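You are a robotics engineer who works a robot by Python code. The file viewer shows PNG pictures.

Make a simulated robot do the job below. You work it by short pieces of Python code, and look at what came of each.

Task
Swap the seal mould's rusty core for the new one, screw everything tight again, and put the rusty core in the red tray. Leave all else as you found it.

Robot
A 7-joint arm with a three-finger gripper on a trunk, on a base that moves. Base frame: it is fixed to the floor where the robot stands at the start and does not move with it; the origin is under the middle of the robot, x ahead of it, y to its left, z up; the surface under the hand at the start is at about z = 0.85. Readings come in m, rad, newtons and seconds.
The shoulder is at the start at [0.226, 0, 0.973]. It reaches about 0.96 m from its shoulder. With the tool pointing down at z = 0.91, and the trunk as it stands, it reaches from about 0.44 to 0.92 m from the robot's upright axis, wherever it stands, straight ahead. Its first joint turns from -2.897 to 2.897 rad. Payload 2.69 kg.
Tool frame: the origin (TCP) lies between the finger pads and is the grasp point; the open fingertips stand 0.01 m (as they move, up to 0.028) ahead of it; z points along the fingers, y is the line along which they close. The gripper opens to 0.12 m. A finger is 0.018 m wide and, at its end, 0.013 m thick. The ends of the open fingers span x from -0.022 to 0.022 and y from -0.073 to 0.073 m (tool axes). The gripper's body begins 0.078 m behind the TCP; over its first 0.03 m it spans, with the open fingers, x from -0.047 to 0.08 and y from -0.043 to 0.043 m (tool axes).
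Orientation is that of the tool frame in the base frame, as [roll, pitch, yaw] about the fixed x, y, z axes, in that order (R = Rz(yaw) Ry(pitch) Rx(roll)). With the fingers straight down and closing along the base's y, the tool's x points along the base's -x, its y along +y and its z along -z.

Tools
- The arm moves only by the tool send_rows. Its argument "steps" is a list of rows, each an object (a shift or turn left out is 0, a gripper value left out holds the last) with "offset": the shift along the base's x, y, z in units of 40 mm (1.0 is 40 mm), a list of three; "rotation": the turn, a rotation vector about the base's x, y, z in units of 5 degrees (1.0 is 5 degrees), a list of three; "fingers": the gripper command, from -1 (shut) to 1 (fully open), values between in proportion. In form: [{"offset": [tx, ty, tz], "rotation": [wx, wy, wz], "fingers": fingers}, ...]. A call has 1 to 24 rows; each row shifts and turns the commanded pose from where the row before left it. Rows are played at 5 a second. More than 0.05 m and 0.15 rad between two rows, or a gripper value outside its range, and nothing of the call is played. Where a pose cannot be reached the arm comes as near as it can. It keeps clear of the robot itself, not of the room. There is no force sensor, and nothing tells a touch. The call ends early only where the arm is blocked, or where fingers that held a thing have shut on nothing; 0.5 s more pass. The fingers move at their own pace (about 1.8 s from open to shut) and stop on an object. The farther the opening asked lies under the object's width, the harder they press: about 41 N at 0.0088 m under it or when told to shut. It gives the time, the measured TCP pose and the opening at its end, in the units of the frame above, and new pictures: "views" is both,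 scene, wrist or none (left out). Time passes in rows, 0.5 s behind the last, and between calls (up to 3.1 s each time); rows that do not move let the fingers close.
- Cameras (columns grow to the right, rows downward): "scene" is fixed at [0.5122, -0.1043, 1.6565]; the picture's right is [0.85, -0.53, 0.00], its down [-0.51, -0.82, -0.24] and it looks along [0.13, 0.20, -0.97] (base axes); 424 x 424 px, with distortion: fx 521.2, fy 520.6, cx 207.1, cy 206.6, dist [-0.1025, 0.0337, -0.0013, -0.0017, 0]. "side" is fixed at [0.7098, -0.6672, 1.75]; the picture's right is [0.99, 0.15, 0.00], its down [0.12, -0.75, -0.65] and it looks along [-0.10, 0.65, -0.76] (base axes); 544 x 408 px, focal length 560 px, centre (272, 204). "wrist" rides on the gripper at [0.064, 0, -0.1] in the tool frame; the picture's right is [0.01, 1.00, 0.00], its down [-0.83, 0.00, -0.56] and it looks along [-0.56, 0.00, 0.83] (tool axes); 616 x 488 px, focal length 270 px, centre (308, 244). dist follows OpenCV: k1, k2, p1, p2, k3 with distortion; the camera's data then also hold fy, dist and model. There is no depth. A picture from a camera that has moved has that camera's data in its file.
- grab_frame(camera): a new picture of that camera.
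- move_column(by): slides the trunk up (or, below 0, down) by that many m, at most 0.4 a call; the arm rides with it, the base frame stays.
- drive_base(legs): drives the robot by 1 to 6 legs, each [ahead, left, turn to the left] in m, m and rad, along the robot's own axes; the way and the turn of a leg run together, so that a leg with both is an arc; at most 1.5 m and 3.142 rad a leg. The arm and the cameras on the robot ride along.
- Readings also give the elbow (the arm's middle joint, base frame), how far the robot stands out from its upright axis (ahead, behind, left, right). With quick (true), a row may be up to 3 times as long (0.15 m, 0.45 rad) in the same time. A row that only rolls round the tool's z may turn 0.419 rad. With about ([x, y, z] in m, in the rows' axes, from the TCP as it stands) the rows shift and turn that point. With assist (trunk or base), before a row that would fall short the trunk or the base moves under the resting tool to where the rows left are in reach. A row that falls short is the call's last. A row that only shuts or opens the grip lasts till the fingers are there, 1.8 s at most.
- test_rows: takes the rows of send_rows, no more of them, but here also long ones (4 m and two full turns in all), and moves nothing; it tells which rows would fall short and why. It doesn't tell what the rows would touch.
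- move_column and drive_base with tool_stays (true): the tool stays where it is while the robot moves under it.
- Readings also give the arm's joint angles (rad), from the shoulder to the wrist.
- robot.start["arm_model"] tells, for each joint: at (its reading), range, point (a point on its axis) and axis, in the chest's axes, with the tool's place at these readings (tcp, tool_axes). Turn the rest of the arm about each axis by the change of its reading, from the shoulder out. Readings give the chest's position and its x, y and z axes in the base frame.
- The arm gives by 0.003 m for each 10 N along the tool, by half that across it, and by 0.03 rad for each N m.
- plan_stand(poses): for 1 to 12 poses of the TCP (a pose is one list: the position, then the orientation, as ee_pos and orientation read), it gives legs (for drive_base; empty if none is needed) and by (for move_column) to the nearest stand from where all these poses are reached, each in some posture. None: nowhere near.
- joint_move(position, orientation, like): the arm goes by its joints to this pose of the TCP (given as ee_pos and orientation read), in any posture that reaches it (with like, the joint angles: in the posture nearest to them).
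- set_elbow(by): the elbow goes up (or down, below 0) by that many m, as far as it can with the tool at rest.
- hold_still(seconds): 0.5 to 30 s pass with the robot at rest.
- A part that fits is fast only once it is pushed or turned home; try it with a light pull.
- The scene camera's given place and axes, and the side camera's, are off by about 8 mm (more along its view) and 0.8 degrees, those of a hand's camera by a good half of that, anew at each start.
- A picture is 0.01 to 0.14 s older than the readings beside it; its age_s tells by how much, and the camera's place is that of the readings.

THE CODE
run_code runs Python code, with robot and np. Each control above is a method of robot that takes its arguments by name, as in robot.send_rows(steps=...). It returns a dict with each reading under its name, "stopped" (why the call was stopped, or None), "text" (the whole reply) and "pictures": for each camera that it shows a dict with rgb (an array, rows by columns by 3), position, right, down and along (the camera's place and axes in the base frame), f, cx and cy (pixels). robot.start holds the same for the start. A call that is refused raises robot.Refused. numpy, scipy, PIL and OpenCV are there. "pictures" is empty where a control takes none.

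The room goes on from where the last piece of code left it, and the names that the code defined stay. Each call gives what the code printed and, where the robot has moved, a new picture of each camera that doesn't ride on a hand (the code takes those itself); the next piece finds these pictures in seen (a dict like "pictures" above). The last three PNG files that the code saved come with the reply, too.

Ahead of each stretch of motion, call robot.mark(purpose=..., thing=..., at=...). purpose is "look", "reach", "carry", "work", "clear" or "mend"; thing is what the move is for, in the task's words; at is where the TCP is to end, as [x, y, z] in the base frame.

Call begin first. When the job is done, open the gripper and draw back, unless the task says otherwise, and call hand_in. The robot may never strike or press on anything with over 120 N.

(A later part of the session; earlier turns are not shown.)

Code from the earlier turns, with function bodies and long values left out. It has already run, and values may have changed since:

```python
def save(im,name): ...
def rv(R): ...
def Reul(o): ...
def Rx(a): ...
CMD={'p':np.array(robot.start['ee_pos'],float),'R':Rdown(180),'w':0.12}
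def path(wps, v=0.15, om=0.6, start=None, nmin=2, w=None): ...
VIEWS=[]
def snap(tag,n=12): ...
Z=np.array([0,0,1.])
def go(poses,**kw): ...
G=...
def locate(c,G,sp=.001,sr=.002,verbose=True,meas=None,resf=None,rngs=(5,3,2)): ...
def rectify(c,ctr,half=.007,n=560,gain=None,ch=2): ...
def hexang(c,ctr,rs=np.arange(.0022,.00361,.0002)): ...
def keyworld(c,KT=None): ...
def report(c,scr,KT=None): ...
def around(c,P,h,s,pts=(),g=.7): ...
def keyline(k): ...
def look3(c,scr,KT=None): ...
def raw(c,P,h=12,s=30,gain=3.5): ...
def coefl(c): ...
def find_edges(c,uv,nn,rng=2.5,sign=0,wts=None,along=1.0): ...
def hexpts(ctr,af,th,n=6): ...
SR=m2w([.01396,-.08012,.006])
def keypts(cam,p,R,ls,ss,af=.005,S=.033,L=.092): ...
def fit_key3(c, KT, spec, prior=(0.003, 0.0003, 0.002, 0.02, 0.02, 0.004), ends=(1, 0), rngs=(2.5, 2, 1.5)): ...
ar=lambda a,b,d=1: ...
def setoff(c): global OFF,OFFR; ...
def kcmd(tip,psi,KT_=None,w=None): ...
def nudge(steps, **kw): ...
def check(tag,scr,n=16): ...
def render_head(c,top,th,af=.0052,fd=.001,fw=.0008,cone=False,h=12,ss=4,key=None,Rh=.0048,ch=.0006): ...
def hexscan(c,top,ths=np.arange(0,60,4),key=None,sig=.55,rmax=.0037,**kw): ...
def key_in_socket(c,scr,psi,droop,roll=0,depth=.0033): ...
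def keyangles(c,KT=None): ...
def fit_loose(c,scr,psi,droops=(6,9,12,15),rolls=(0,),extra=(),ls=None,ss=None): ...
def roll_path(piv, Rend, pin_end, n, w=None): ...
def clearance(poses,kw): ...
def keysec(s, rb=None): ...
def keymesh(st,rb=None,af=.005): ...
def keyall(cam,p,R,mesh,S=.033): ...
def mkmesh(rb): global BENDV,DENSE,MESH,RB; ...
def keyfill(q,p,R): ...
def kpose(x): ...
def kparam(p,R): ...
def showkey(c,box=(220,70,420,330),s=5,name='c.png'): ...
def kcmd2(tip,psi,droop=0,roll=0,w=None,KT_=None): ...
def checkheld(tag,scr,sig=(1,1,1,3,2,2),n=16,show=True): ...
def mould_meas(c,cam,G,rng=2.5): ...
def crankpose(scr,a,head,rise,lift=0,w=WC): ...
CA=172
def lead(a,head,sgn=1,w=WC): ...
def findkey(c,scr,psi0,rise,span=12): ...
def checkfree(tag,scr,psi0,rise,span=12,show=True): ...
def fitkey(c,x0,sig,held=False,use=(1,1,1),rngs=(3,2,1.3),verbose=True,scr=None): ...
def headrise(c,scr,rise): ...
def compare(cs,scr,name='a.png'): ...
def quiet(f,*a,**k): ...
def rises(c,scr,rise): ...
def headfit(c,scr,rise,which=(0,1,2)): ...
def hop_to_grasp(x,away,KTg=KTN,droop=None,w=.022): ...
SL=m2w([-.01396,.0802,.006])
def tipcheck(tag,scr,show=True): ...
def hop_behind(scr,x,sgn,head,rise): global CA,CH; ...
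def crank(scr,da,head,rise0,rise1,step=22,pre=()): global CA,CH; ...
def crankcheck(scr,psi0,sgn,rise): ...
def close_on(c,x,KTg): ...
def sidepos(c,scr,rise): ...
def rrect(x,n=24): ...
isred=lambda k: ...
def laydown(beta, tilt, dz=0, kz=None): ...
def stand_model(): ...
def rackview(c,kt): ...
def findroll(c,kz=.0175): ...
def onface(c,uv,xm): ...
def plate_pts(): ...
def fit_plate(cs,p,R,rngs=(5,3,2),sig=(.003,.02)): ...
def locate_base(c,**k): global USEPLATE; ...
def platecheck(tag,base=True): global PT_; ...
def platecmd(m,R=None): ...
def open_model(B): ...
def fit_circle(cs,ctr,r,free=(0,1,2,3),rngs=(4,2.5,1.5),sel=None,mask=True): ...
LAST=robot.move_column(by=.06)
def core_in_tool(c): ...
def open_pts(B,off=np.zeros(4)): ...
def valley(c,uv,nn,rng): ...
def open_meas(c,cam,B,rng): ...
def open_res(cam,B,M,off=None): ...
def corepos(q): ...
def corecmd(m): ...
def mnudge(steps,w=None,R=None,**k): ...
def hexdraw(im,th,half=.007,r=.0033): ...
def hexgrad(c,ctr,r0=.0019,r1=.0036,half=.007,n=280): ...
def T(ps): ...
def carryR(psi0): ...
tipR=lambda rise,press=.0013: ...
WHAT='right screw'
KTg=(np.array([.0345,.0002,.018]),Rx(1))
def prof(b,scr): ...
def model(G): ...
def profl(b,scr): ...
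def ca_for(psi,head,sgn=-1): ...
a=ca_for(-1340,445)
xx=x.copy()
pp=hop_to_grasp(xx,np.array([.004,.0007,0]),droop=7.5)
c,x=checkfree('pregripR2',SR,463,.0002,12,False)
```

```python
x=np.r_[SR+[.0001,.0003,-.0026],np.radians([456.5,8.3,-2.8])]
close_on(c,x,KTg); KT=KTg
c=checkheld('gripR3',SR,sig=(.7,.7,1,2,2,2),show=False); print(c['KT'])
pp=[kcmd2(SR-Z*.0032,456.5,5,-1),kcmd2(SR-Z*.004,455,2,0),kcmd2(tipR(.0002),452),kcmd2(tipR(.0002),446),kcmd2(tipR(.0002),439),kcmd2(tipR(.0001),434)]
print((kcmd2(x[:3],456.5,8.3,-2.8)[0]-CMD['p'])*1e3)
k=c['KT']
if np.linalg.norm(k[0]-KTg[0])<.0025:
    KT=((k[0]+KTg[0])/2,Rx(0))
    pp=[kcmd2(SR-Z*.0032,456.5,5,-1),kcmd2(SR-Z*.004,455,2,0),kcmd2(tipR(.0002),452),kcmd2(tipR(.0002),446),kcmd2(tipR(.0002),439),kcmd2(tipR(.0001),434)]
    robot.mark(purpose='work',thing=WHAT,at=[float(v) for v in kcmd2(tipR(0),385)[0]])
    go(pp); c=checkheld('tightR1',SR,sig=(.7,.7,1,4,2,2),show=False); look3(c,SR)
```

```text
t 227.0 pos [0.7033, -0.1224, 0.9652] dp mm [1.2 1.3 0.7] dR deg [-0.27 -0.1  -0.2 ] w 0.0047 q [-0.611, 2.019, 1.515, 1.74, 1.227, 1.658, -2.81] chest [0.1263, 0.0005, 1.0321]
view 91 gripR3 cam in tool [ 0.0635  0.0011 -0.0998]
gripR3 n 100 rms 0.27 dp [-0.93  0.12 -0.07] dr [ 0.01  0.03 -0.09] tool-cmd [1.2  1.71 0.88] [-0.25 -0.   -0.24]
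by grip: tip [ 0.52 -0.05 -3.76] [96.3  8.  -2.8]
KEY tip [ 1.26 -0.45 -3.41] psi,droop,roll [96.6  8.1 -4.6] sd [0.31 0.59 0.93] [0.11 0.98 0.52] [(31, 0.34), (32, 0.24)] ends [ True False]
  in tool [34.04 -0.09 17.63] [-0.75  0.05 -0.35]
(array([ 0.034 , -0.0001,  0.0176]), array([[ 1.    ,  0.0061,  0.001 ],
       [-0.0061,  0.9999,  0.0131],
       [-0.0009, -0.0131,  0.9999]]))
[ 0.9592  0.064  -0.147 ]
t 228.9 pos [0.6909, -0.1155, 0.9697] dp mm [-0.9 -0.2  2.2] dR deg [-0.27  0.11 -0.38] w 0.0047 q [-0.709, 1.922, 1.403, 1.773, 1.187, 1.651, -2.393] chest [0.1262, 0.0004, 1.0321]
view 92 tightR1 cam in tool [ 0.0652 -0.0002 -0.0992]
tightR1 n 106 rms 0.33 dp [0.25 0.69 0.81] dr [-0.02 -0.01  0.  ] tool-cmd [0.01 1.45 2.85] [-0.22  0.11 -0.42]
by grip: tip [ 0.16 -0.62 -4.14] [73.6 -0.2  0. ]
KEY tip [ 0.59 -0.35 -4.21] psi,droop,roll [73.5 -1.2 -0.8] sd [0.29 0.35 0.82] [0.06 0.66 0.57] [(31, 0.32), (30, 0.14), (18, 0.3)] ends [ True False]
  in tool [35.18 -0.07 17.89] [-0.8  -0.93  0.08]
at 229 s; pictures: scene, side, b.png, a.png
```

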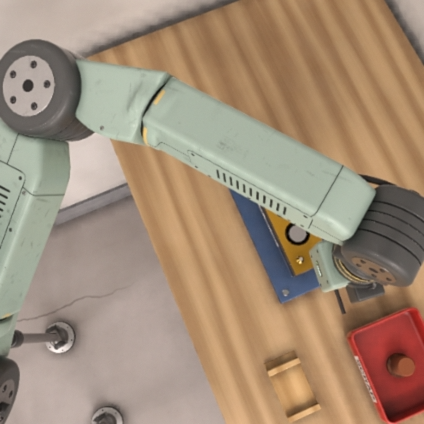

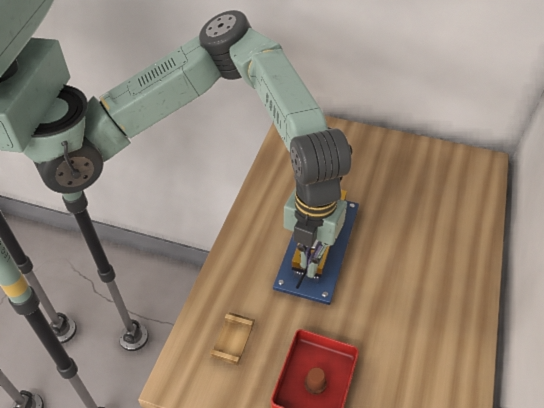

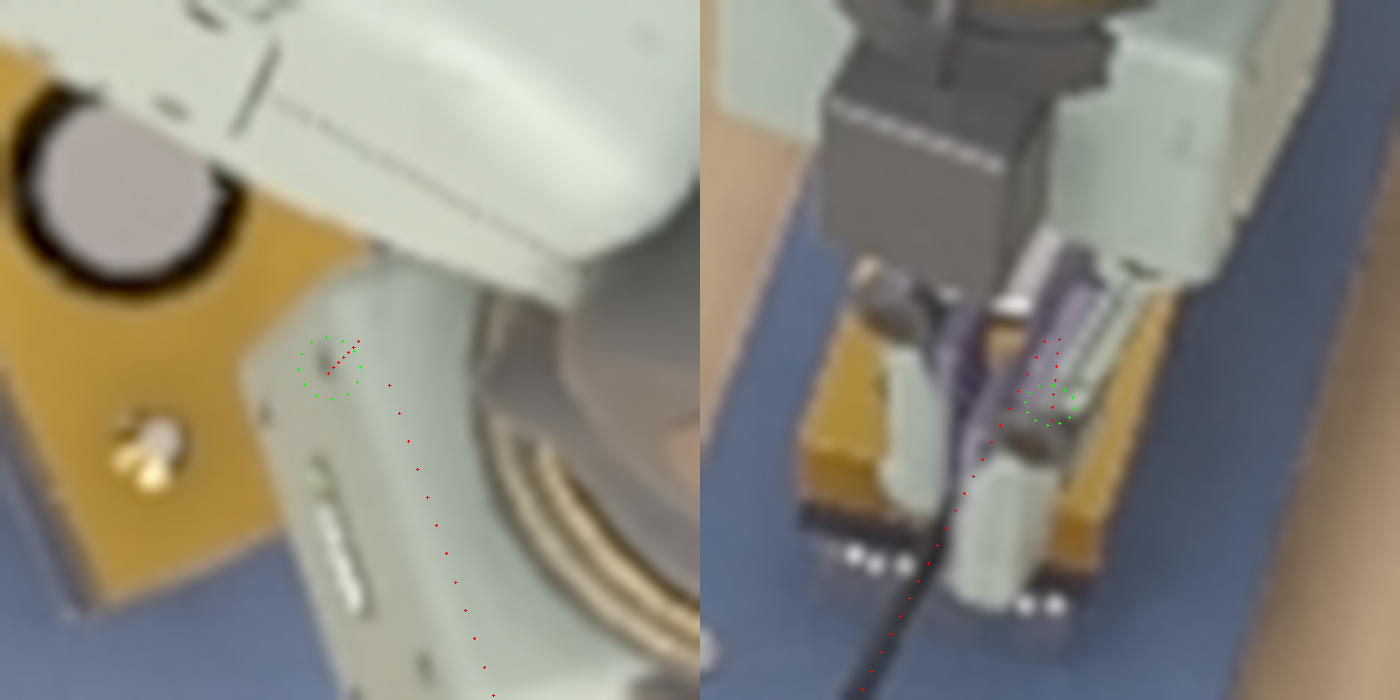

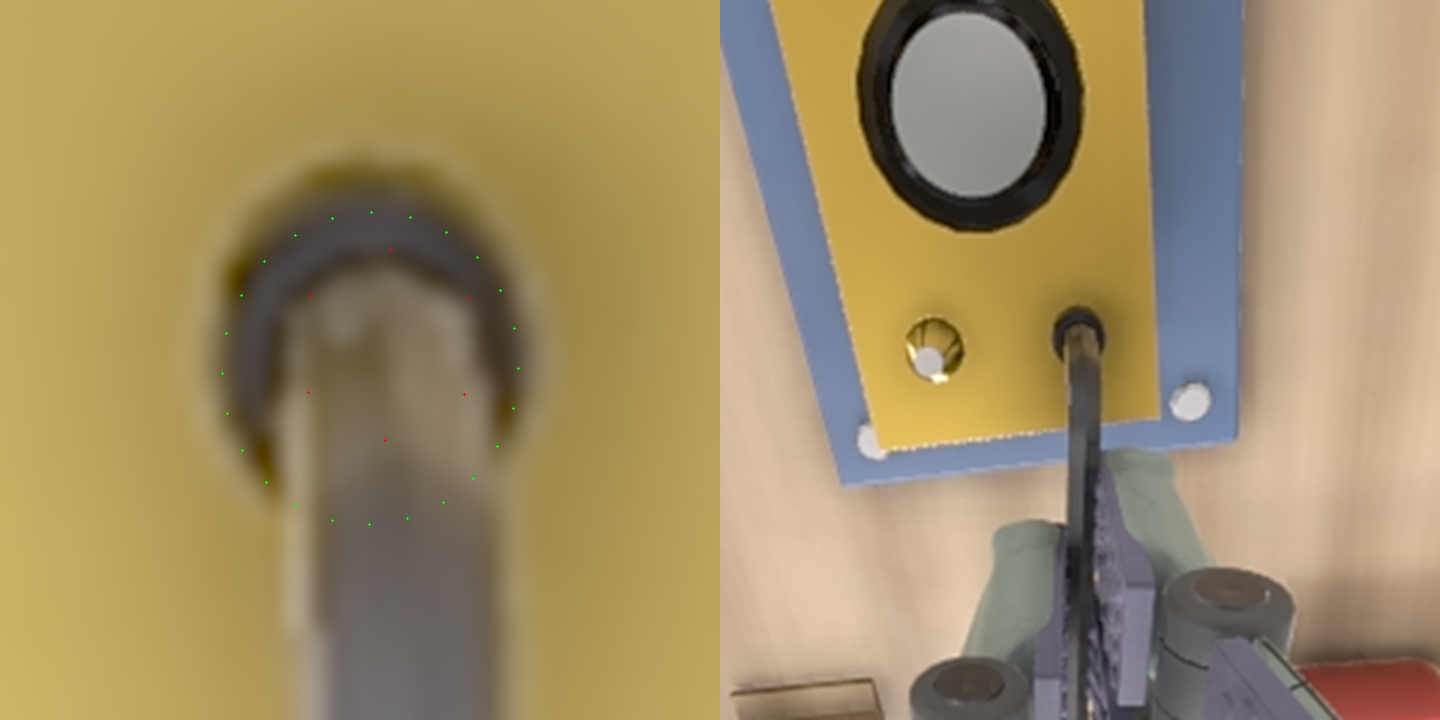

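```python
def lag(): return np.degrees(rv(Reul(LAST['orientation'])@CMD['R'].T))
def turn_until(scr,psi,end,step=14,thr=.45):
    while psi-step>=end:
        go([kcmd2(tipR2(scr),psi-step/2),kcmd2(tipR2(scr),psi-step)],quiet=True); psi-=step; l=lag()
        print(psi,'lag',np.round(l,2),'dp',np.round((np.array(LAST['ee_pos'])-CMD['p'])*1e3,1),'w',LAST['width'],LAST['time_s'])
        if l[2]>thr or LAST['width']>.0062: break
    return psi
tipR2=lambda scr,rise=0,press=.0018: scr+Z*(rise-.00365-press)
PSI=turn_until(SR,434,290)
c=checkheld('tightR2',SR,sig=(.7,.7,1,6,2,4),show=True)
```

```text
420 lag [-0.12  0.24 -0.24] dp [0.  1.1 3.2] w 0.0047 229.6
406 lag [ 0.06  0.31 -0.22] dp [0.4 1.  2.9] w 0.0047 230.6
392 lag [ 0.1   0.13 -0.14] dp [-0.1  0.7  3.8] w 0.0047 231.3
378 lag [-0.29  0.03  0.11] dp [-0.2  0.8  2.7] w 0.0047 232.0
364 lag [-0.09 -0.06  0.3 ] dp [-0.4  0.   2.9] w 0.0047 232.7
350 lag [-0.1  -0.04  0.26] dp [-0.2  0.4  3.7] w 0.0047 233.5
336 lag [-0.07  0.22  0.34] dp [-1.3 -0.1  2.8] w 0.0052 234.3
322 lag [-0.11  0.38  0.76] dp [-1.8  0.6  2.5] w 0.0052 235.1
view 93 tightR2 cam in tool [ 0.0651 -0.0006 -0.1001]
tightR2 n 229 rms 0.21 dp [0.06 1.62 0.39] dr [ 0.02 -0.24  0.1 ] tool-cmd [-1.08  1.42  3.16] [-0.11  0.09  0.87]
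by grip: tip [-0.84 -0.06 -4.29] [-37.1  -0.   -0.1]
KEY tip [-0.35 -0.73 -3.33] psi,droop,roll [-36.5  -0.3  -1.5] sd [0.2  0.27 0.39] [0.07 0.33 0.61] [(27, 0.29), (4, 0.72), (42, 0.15)] ends [ True False]
  in tool [35.2  -0.5  16.86] [-1.37 -0.26 -0.58]
at 235 s; pictures: scene, side, b.png, a.png, c.png
```

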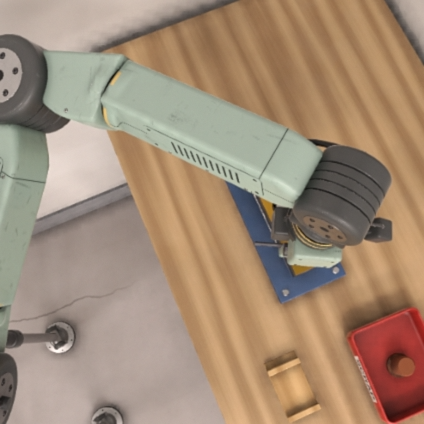

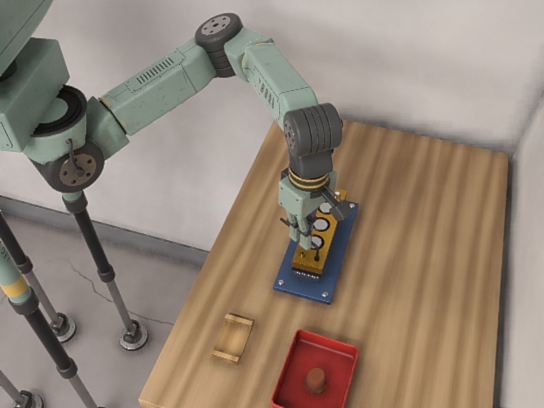

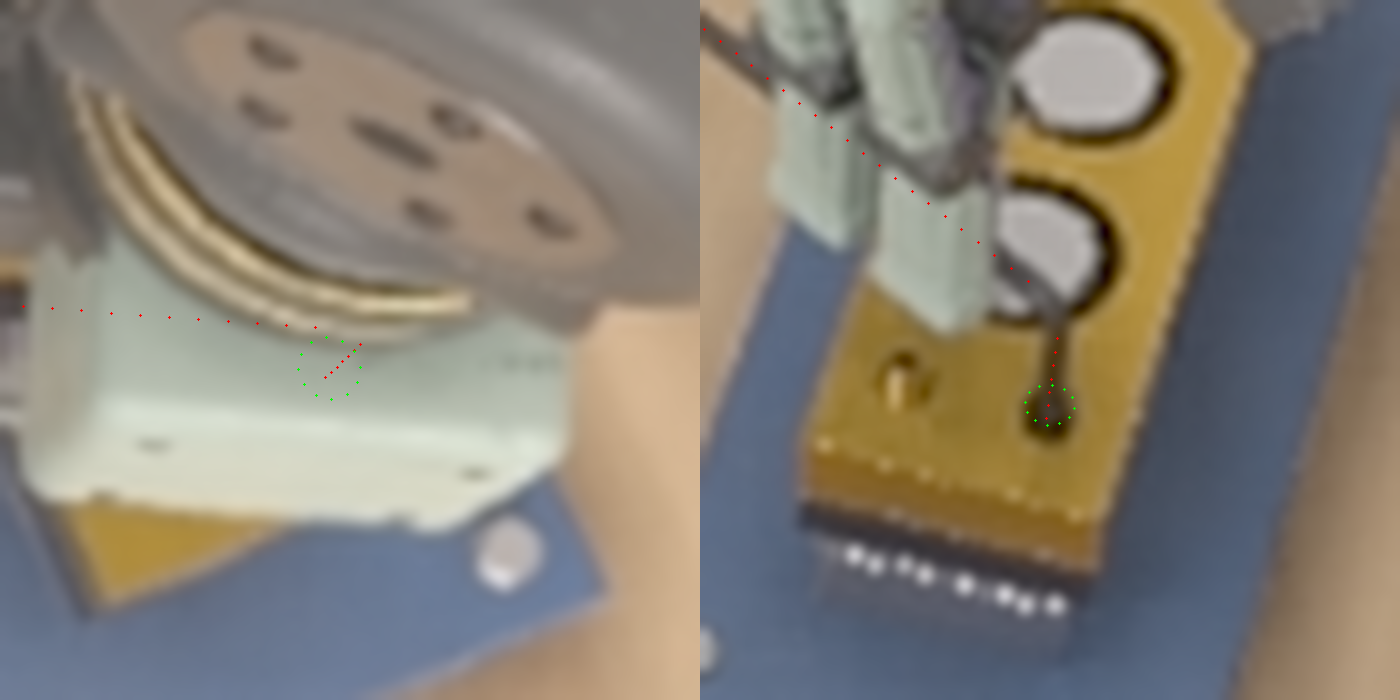

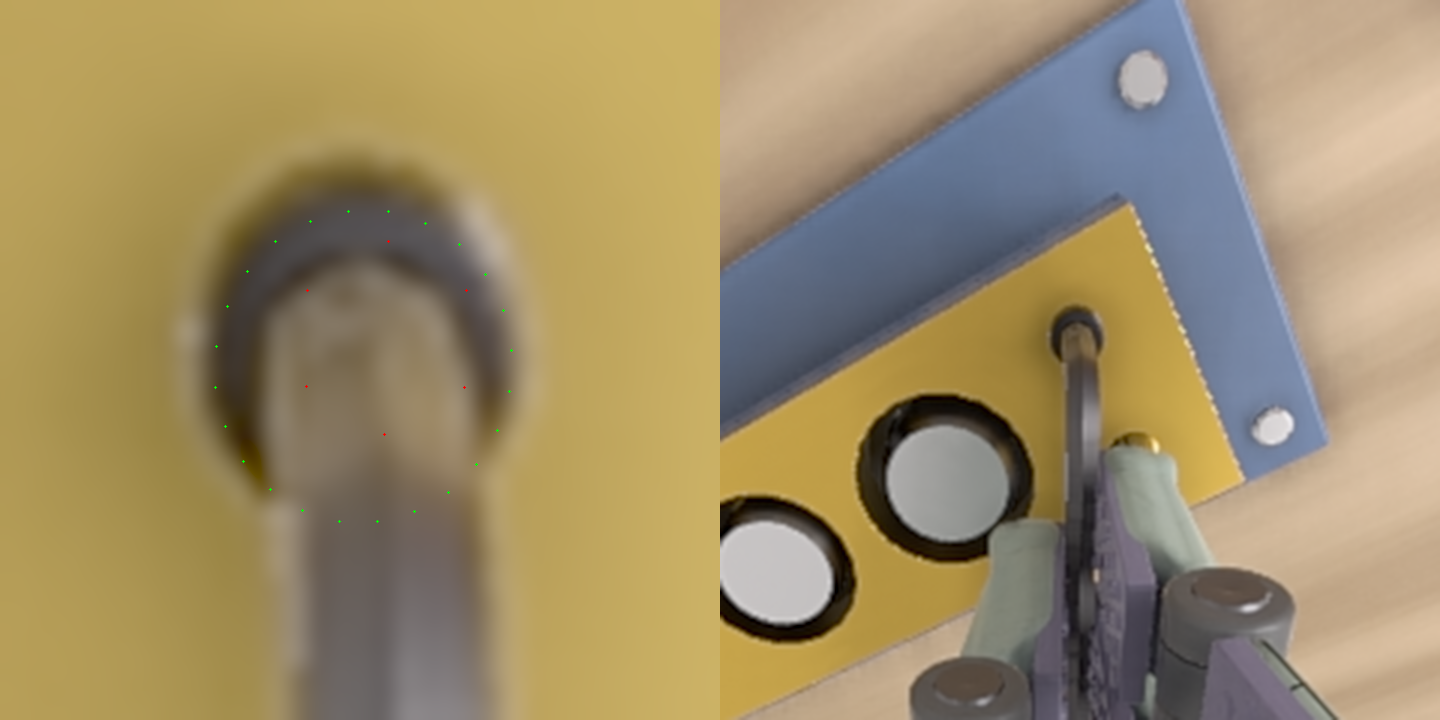

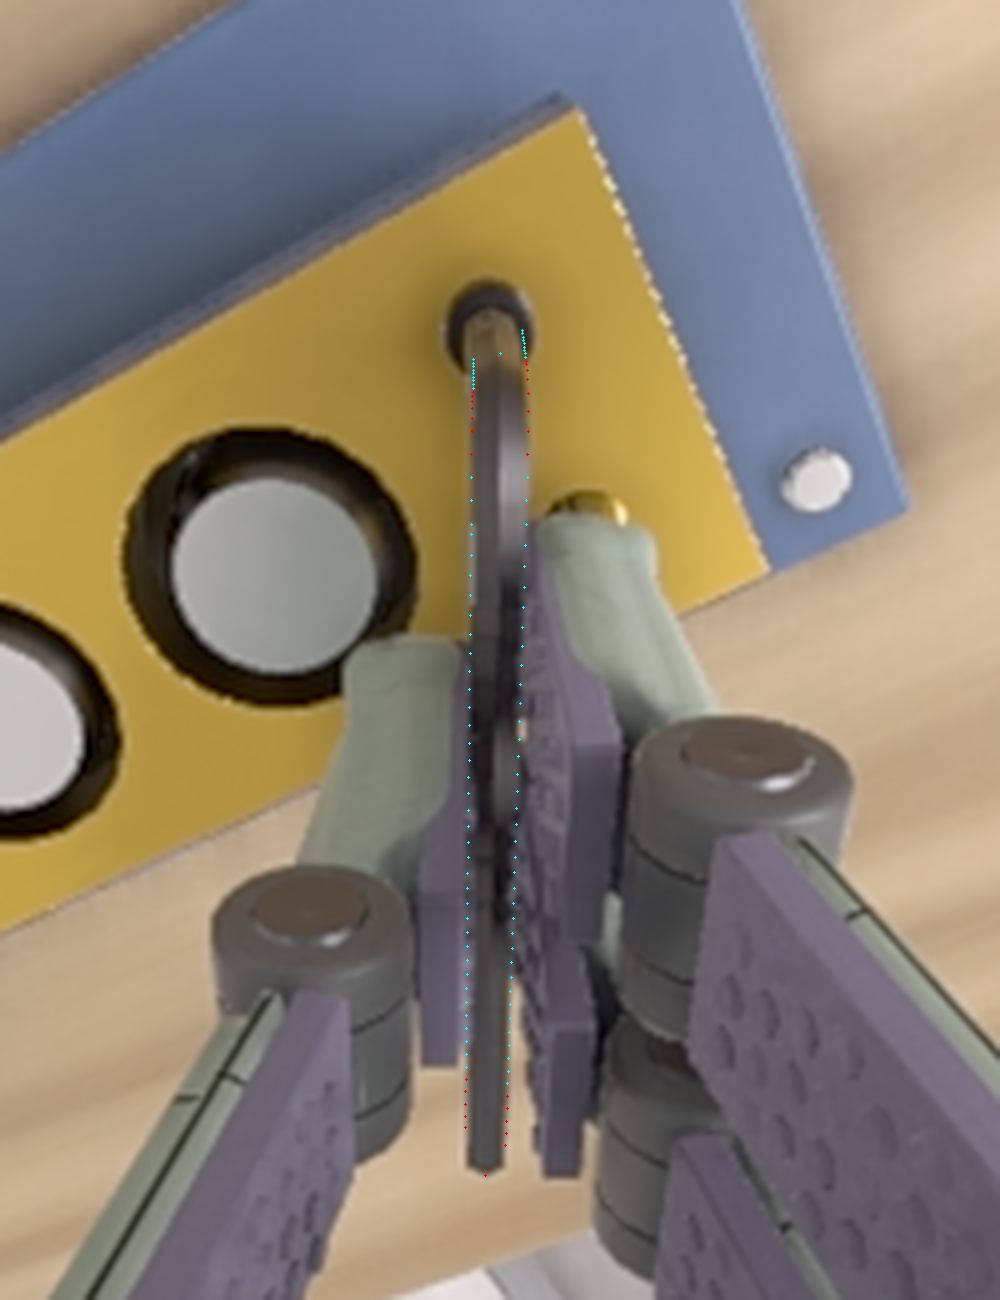

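```python
for i in (18,19,20,21,34,35,36,37,44,45,46,85,86,91,92,93):
    v=VIEWS[i]; print(i,v['tag'],round(np.degrees(np.arctan2(v['R'][1,0],v['R'][0,0]))%360),np.round(np.degrees(rv(v['R']@v['cmd']['R'].T))[2],2),np.round(np.degrees(rv(v['tool'][1]@v['cmd']['R'].T))[2],2),v['w'])
PSI=turn_until(SR,PSI,PSI-20,step=10,thr=1.3)
c=checkheld('tightR3',SR,sig=(.7,.7,1,6,2,4),show=False); showkey(c)
```

```text
18 gripF 279 0.04 -0.01 0.0047
19 crackR 297 0.02 -0.0 0.0047
20 halfR 99 0.16 0.09 0.0047
21 rel1 99 0.33 0.33 0.0159
34 mouthL 288 0.15 0.15 0.005
35 inL 288 0.01 -0.01 0.005
36 crackL 323 -0.02 -0.14 0.005
37 relL 322 0.18 0.22 0.0161
44 grip3 167 0.0 0.08 0.0047
45 lastL1 330 0.03 -0.07 0.0047
46 lastL2 116 0.13 0.2 0.0047
85 regripR 321 -0.14 -0.16 0.0047
86 startR2 135 -0.3 -0.24 0.0047
91 gripR3 96 -0.2 -0.24 0.0047
92 tightR1 74 -0.38 -0.42 0.0047
93 tightR2 323 0.76 0.87 0.0052
312 lag [-0.09  0.35  0.9 ] dp [-2.1 -0.   3.8] w 0.0052 235.9
302 lag [0.02 0.39 1.05] dp [-1.8  0.6  2.9] w 0.0052 236.6
view 94 tightR3 cam in tool [ 0.0644 -0.0013 -0.0995]
tightR3 n 164 rms 0.21 dp [-0.19  1.6   0.35] dr [-0.13 -0.29  0.15] tool-cmd [-1.45  1.78  3.24] [-0.12  0.07  1.18]
by grip: tip [-0.92  0.25 -4.18] [-56.8   0.1  -0.1]
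KEY tip [ 0.03  0.04 -3.62] psi,droop,roll [-55.9  -0.4  -0.1] sd [0.22 0.28 0.49] [0.06 0.49 0.59] [(23, 0.11), (8, 0.35), (34, 0.19)] ends [ True False]
  in tool [35.22 -0.62 17.26] [ 0.   -0.45 -0.88]
at 237 s; pictures: scene, side, c.png
```

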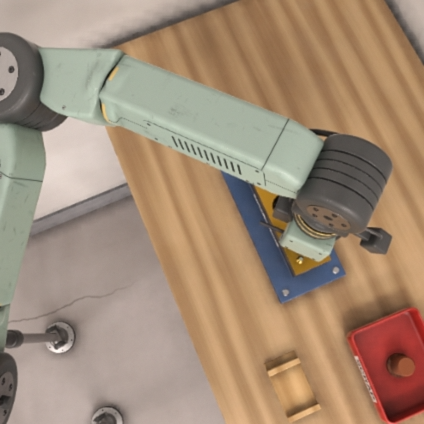

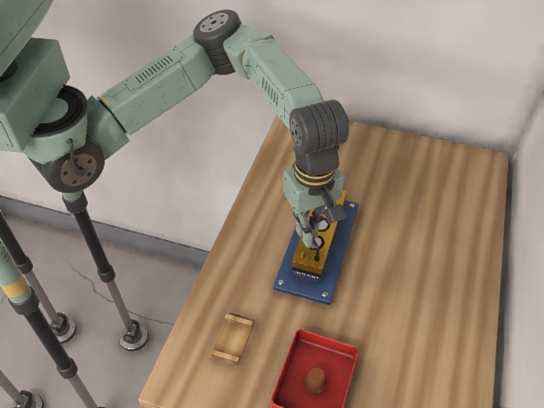

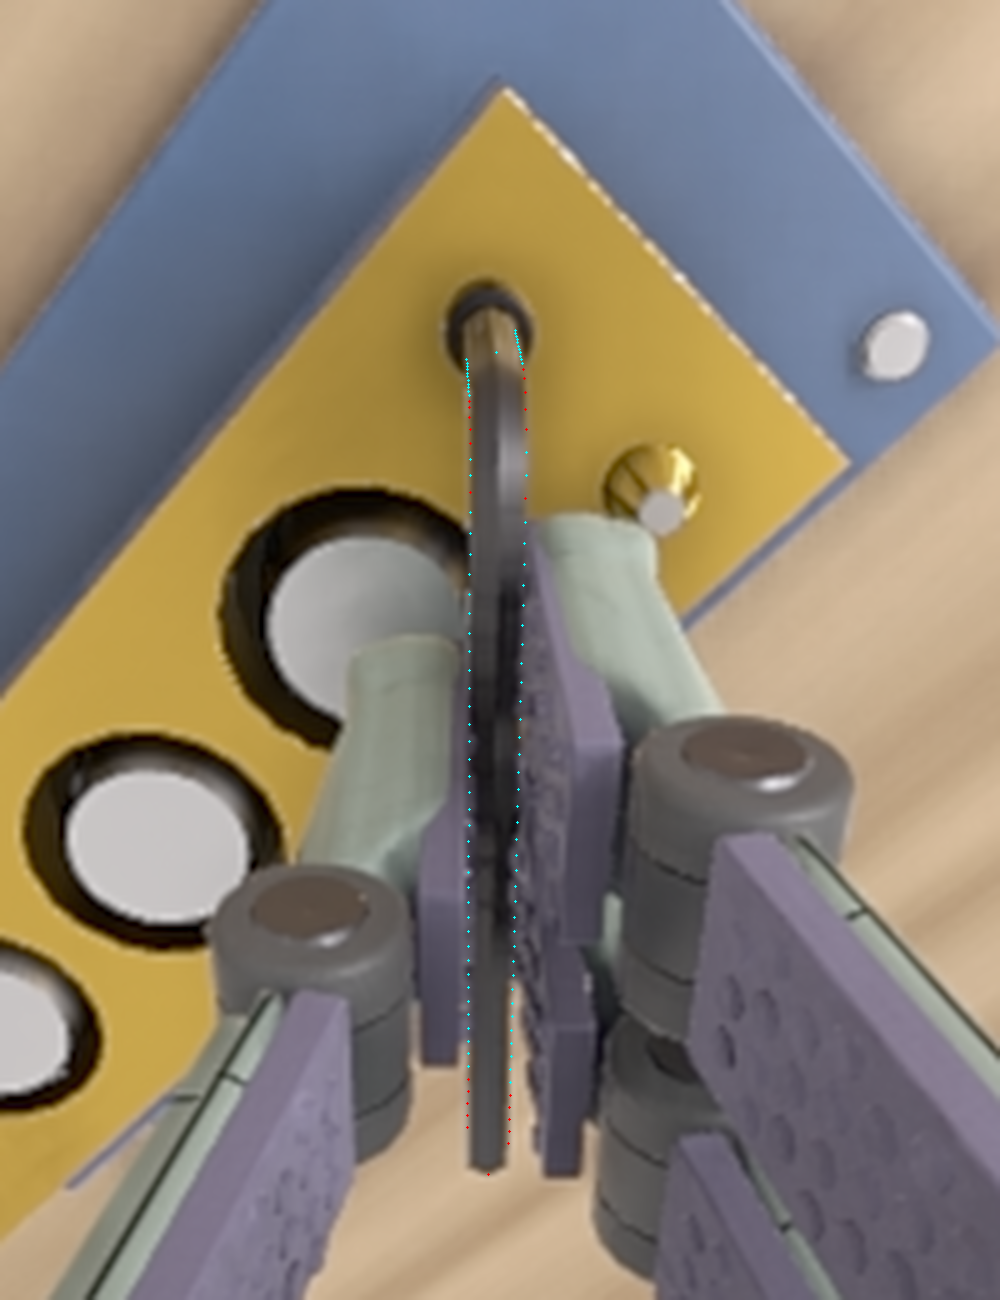

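```python
PSI=turn_until(SR,PSI,PSI-40,step=10,thr=1.6)
c=checkheld('tightR4',SR,sig=(.7,.7,1,6,2,4),show=False); showkey(c)
```

```text
292 lag [-0.07  0.32  1.42] dp [-2.4  2.4  3.7] w 0.0052 237.3
282 lag [-0.14  0.36  1.34] dp [-1.9  1.4  1.9] w 0.0052 238.0
272 lag [-0.06  0.03  1.37] dp [-1.9  1.5  2.2] w 0.0054 238.7
262 lag [-0.02  0.27  1.97] dp [-1.5  3.2  2.6] w 0.0054 239.6
view 95 tightR4 cam in tool [ 0.0651 -0.0008 -0.1006]
tightR4 n 79 rms 0.26 dp [-0.55  0.75  0.15] dr [-0.17 -0.02  0.01] tool-cmd [-2.22  2.97  3.35] [-0.18  0.25  1.92]
by grip: tip [-1.3   0.86 -3.97] [-96.1   0.2  -0.2]
KEY tip [-0.21  1.36 -3.78] psi,droop,roll [-94.3   0.6  -0.6] sd [0.27 0.71 0.9 ] [0.07 0.99 0.53] [(23, 0.13), (26, 0.17)] ends [ True False]
  in tool [33.43 -1.17 17.62] [-0.35  0.38 -1.8 ]
at 240 s; pictures: scene, side, c.png
```

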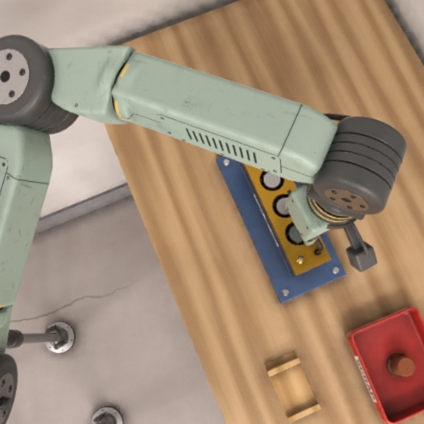

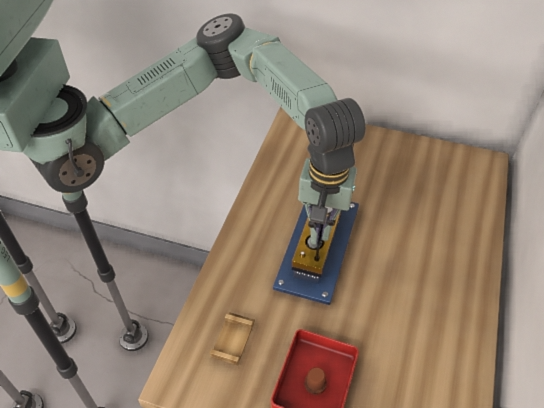

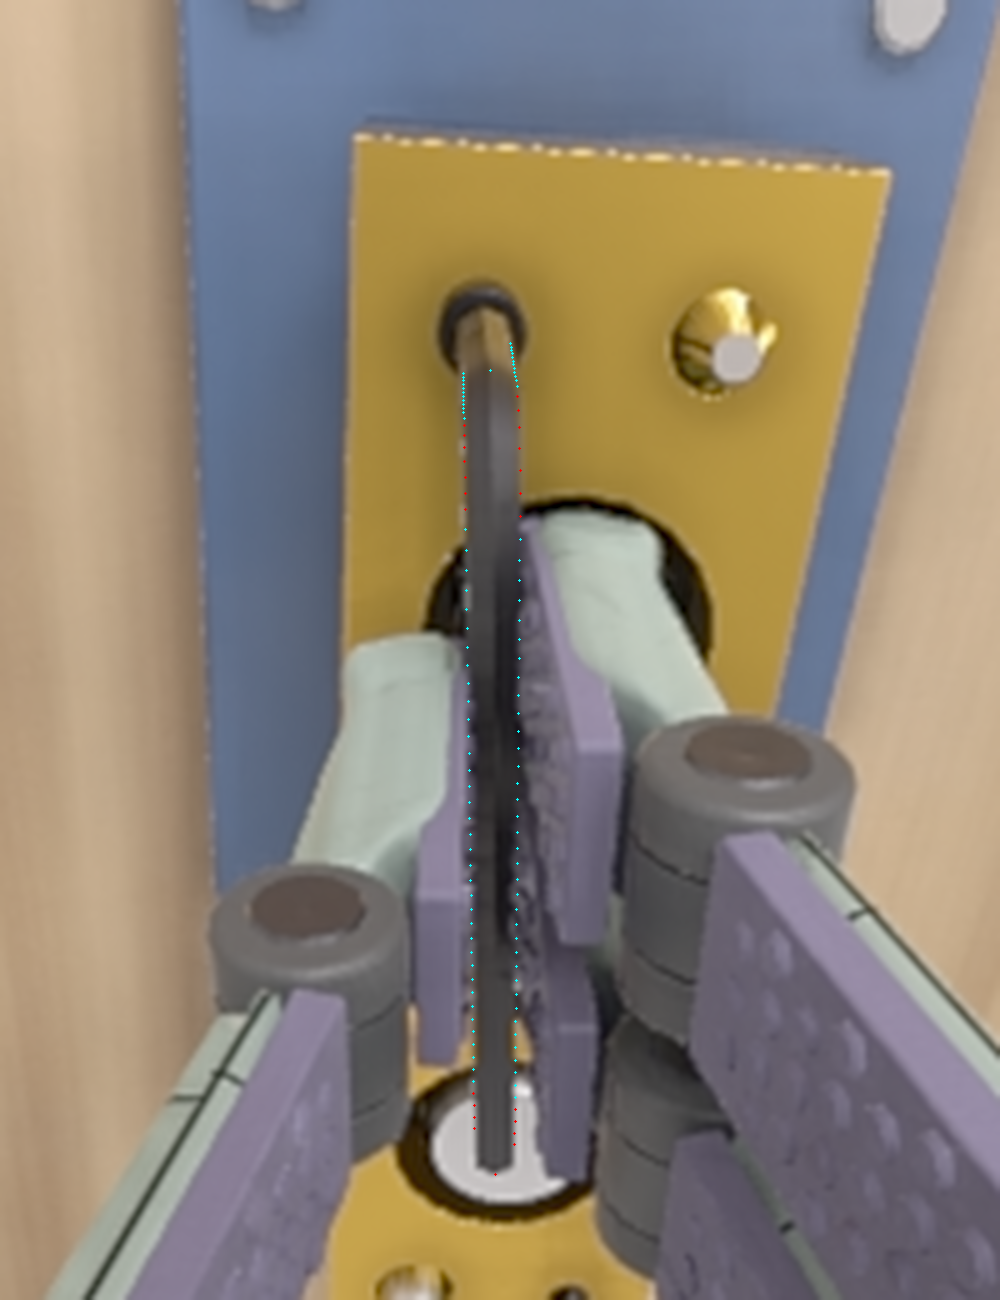

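```python
v=VIEWS[33]; print(v['R'].T@(v['p']+v['R']@(KT[0]+[0,0,.033])-SL))
KT=(np.array([.0346,.0001,.0174]),Rx(-.3)); TL=SL+Z*.005
PL=350; e=np.array([np.cos(np.radians(PL)),np.sin(np.radians(PL)),0])
robot.mark(purpose='clear',thing='right screw',at=[float(v) for v in kcmd2(SR+Z*.006,270)[0]])
go([kcmd2(tipR2(SR,0,.001),267),kcmd2(tipR2(SR,0,0),270),kcmd2(SR-Z*.001,270),kcmd2(SR+Z*.006,270)])
c=snap('outR',8); c['KT']=KT; locate(c,G); x=fitkey(c,kparam(*keyworld(c,KT)),(1,1,1,2,3,2),held=True,scr=SR)
if np.linalg.norm(c['KT'][0]-KT[0])<.003:
    robot.mark(purpose='carry',thing='hex key',at=[float(v) for v in kcmd2(TL-Z*.004,PL)[0]])
    pp=path([kcmd2(SR+Z*.022+(SL-SR)*.12,280)[:2],kcmd2(TL+Z*.018-e*.007+(SR-SL)*.1,PL-8)[:2],kcmd2(TL+Z*.006-e*.008,PL)[:2]],v=.15,om=.7)
    go(pp)
    c=checkheld('hoverL2',TL,sig=(1,1,1,2,2,2),show=False); look3(c,TL)
    xc,n,r=fit_circle([c],TL-Z*.0007,.0049,free=(0,1,3)); print((xc[:3]-TL)*1e3,xc[3],n,r); h=headfit(c,SL,.005)
    ctr=np.r_[SL[:2]+h[:2],TL[2]-.0007]; print(hexang(c,ctr),hexgrad(c,ctr)); save(rectify(c,ctr,gain=5),'c.png')
```

```text
[-0.0126 -0.     -0.0036]
t 240.9 pos [0.7033, -0.0465, 0.9784] dp mm [2.  1.3 0.5] dR deg [ 0.06 -0.14 -0.07] w 0.0045 q [-0.836, 1.854, 1.328, 1.768, 1.248, 1.738, 0.576] chest [0.127, -0.0005, 1.0322]
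view 96 outR cam in tool [ 0.0643 -0.0008 -0.1012]
outR n 79 rms 0.28 dp [-0.04  1.3   0.28] dr [-0.13 -0.03 -0.01] tool-cmd [1.88 2.01 1.58] [-0.09 -0.15 -0.08]
KEY tip [1.71 0.22 5.95] psi,droop,roll [-90.2  -0.7  -0.7] sd [0.19 0.28 0.91] [0.07 0.77 0.41] [(27, 0.18), (6, 0.27), (20, 0.15)] ends [ True False]
  in tool [34.98 -0.12 17.09] [-1.13 -0.79  0.1 ]
t 243.5 pos [0.6584, 0.0898, 0.9847] dp mm [1.4 2.1 1.8] dR deg [ 0.14  0.03 -0.2 ] w 0.0045 q [-1.23, 1.946, 1.337, 1.892, 1.145, 1.665, -0.548] chest [0.1268, -0.0006, 1.0324]
view 97 hoverL2 cam in tool [ 0.0635 -0.0003 -0.0989]
hoverL2 n 158 rms 0.29 dp [-0.67  1.32  0.07] dr [ 0.19 -0.01  0.21] tool-cmd [0.78 3.05 1.53] [ 0.33  0.01 -0.02]
by grip: tip [-7.1   2.92  5.49] [-10.   -0.1   0.3]
KEY tip [-6.8   2.45  6.08] psi,droop,roll [-10.   -0.1  -0.8] sd [0.11 0.08 0.3 ] [0.18 0.3  0.19] [(39, 0.17), (4, 0.26), (72, 0.14)] ends [ True False]
  in tool [35.01 -0.16 16.82] [-1.46 -0.07 -0.04]
[ 0.0997 -0.048  -0.7   ] 0.004957710284438843 42 0.22
head [-0.19 -0.07  5.06] sd [0.05 0.04 0.29] [29, 16, 13]
[[ 2.2 12.1  0.7 57.8]
 [ 2.4 15.   0.8 58.4]
 [ 2.6 19.2  0.6 59.6]
 [ 2.8 23.9  0.  26.6]
 [ 3.  27.8  0.6 30.5]
 [ 3.2 30.2  0.7 32.1]
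 [ 3.4 30.7  0.4 37.6]
 [ 3.6 29.4  0.4 52.6]] (np.float64(2.1), np.float64(0.12))
at 243 s; pictures: scene, side, b.png, a.png, c.png
```

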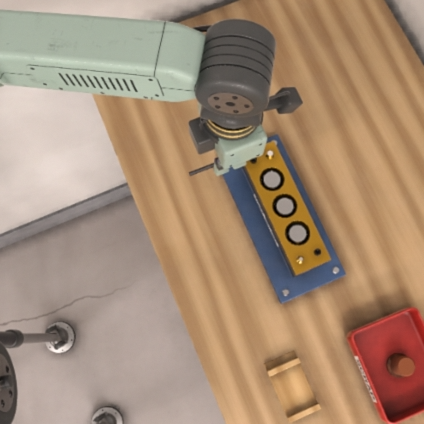

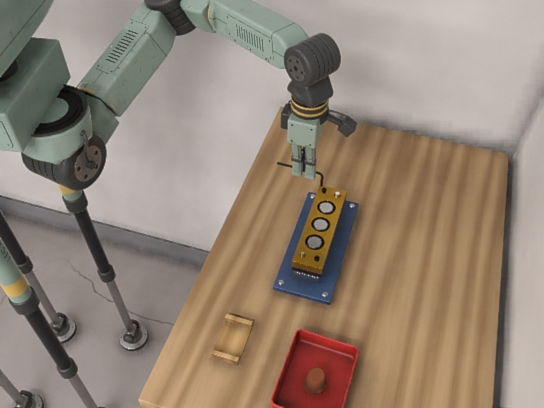

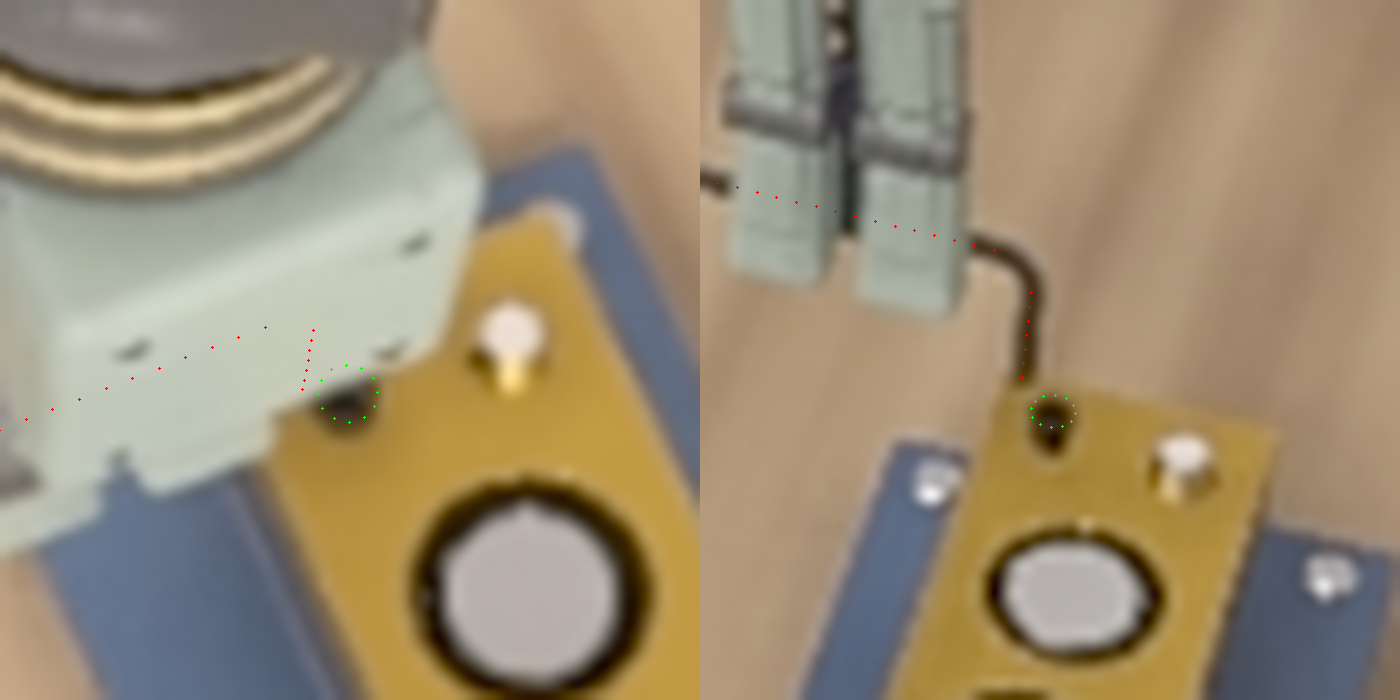

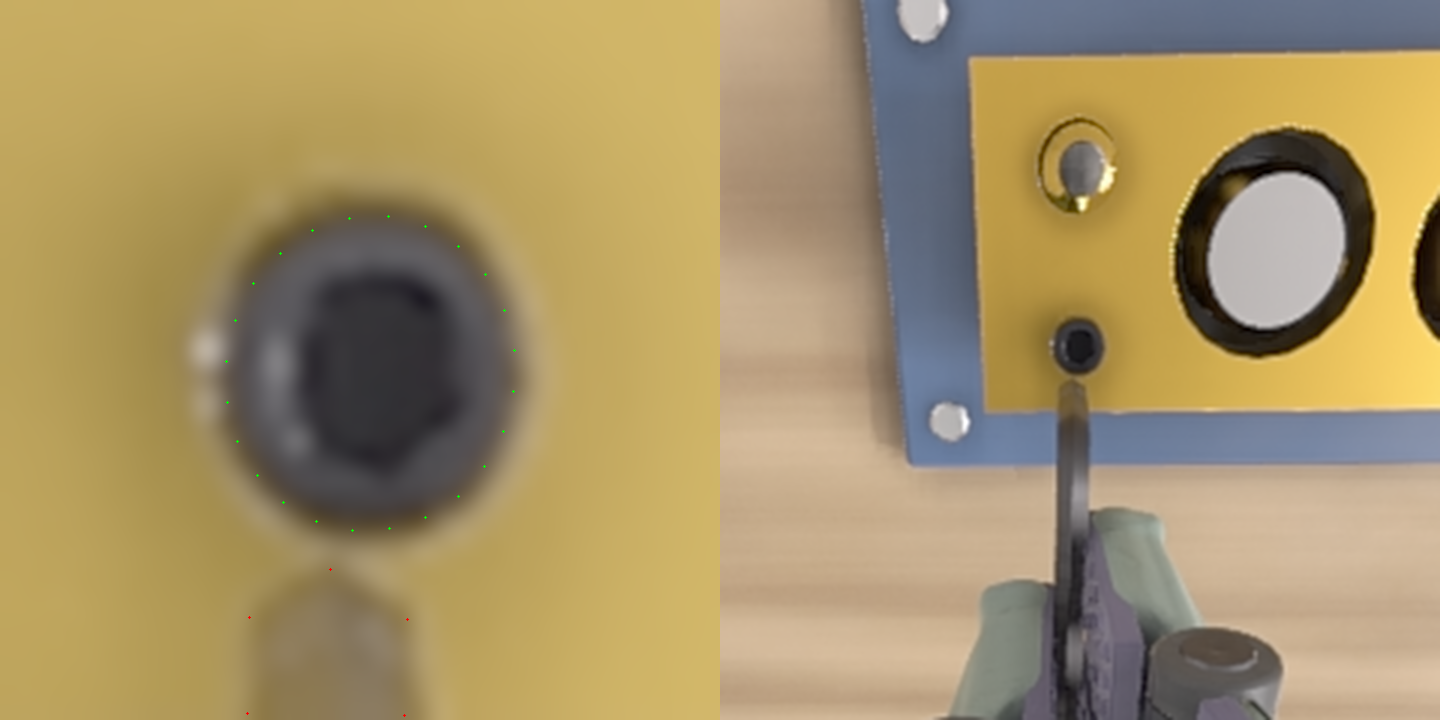

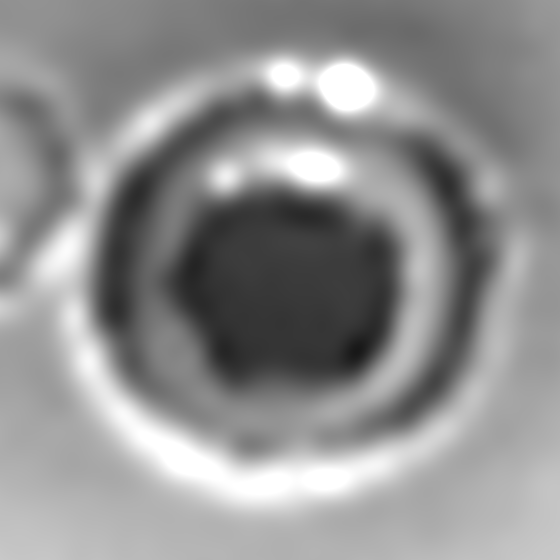

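```python
KT=(np.array([.0349,-.0001,.017]),Rx(-1)); 
nudge([(3.4,-1.2,-1.5,4),(6.5,-2.3,-3.6,7.5),(6.8,-2.5,-4.9,8)])
c=checkheld('mouthL2',TL,sig=(.5,.5,.5,1,1,1),show=False); look3(c,TL)
```

```text
t 244.3 pos [0.6645, 0.0838, 0.9785] dp mm [1.1 3.4 0.5] dR deg [ 0.08  0.17 -0.06] w 0.0045 q [-1.204, 1.965, 1.368, 1.878, 1.136, 1.639, -0.691] chest [0.127, -0.0005, 1.0323]
view 98 mouthL2 cam in tool [ 0.0649  0.0018 -0.099 ]
mouthL2 n 164 rms 0.25 dp [-0.94  0.97  0.94] dr [ 0.07 -0.11  0.06] tool-cmd [1.02 2.94 1.16] [ 0.13  0.06 -0.02]
by grip: tip [ 0.2  -0.13  0.63] [-2.  -0.1 -0.6]
KEY tip [ 0.23 -0.22  0.56] psi,droop,roll [-2.1 -0.4 -0.9] sd [0.11 0.23 0.25] [0.06 0.23 0.47] [(27, 0.17), (26, 0.19), (70, 0.15)] ends [ True False]
  in tool [35.15 -0.17 17.07] [-1.29 -0.37  0.07]
at 244 s; pictures: scene, side, b.png, a.png
```

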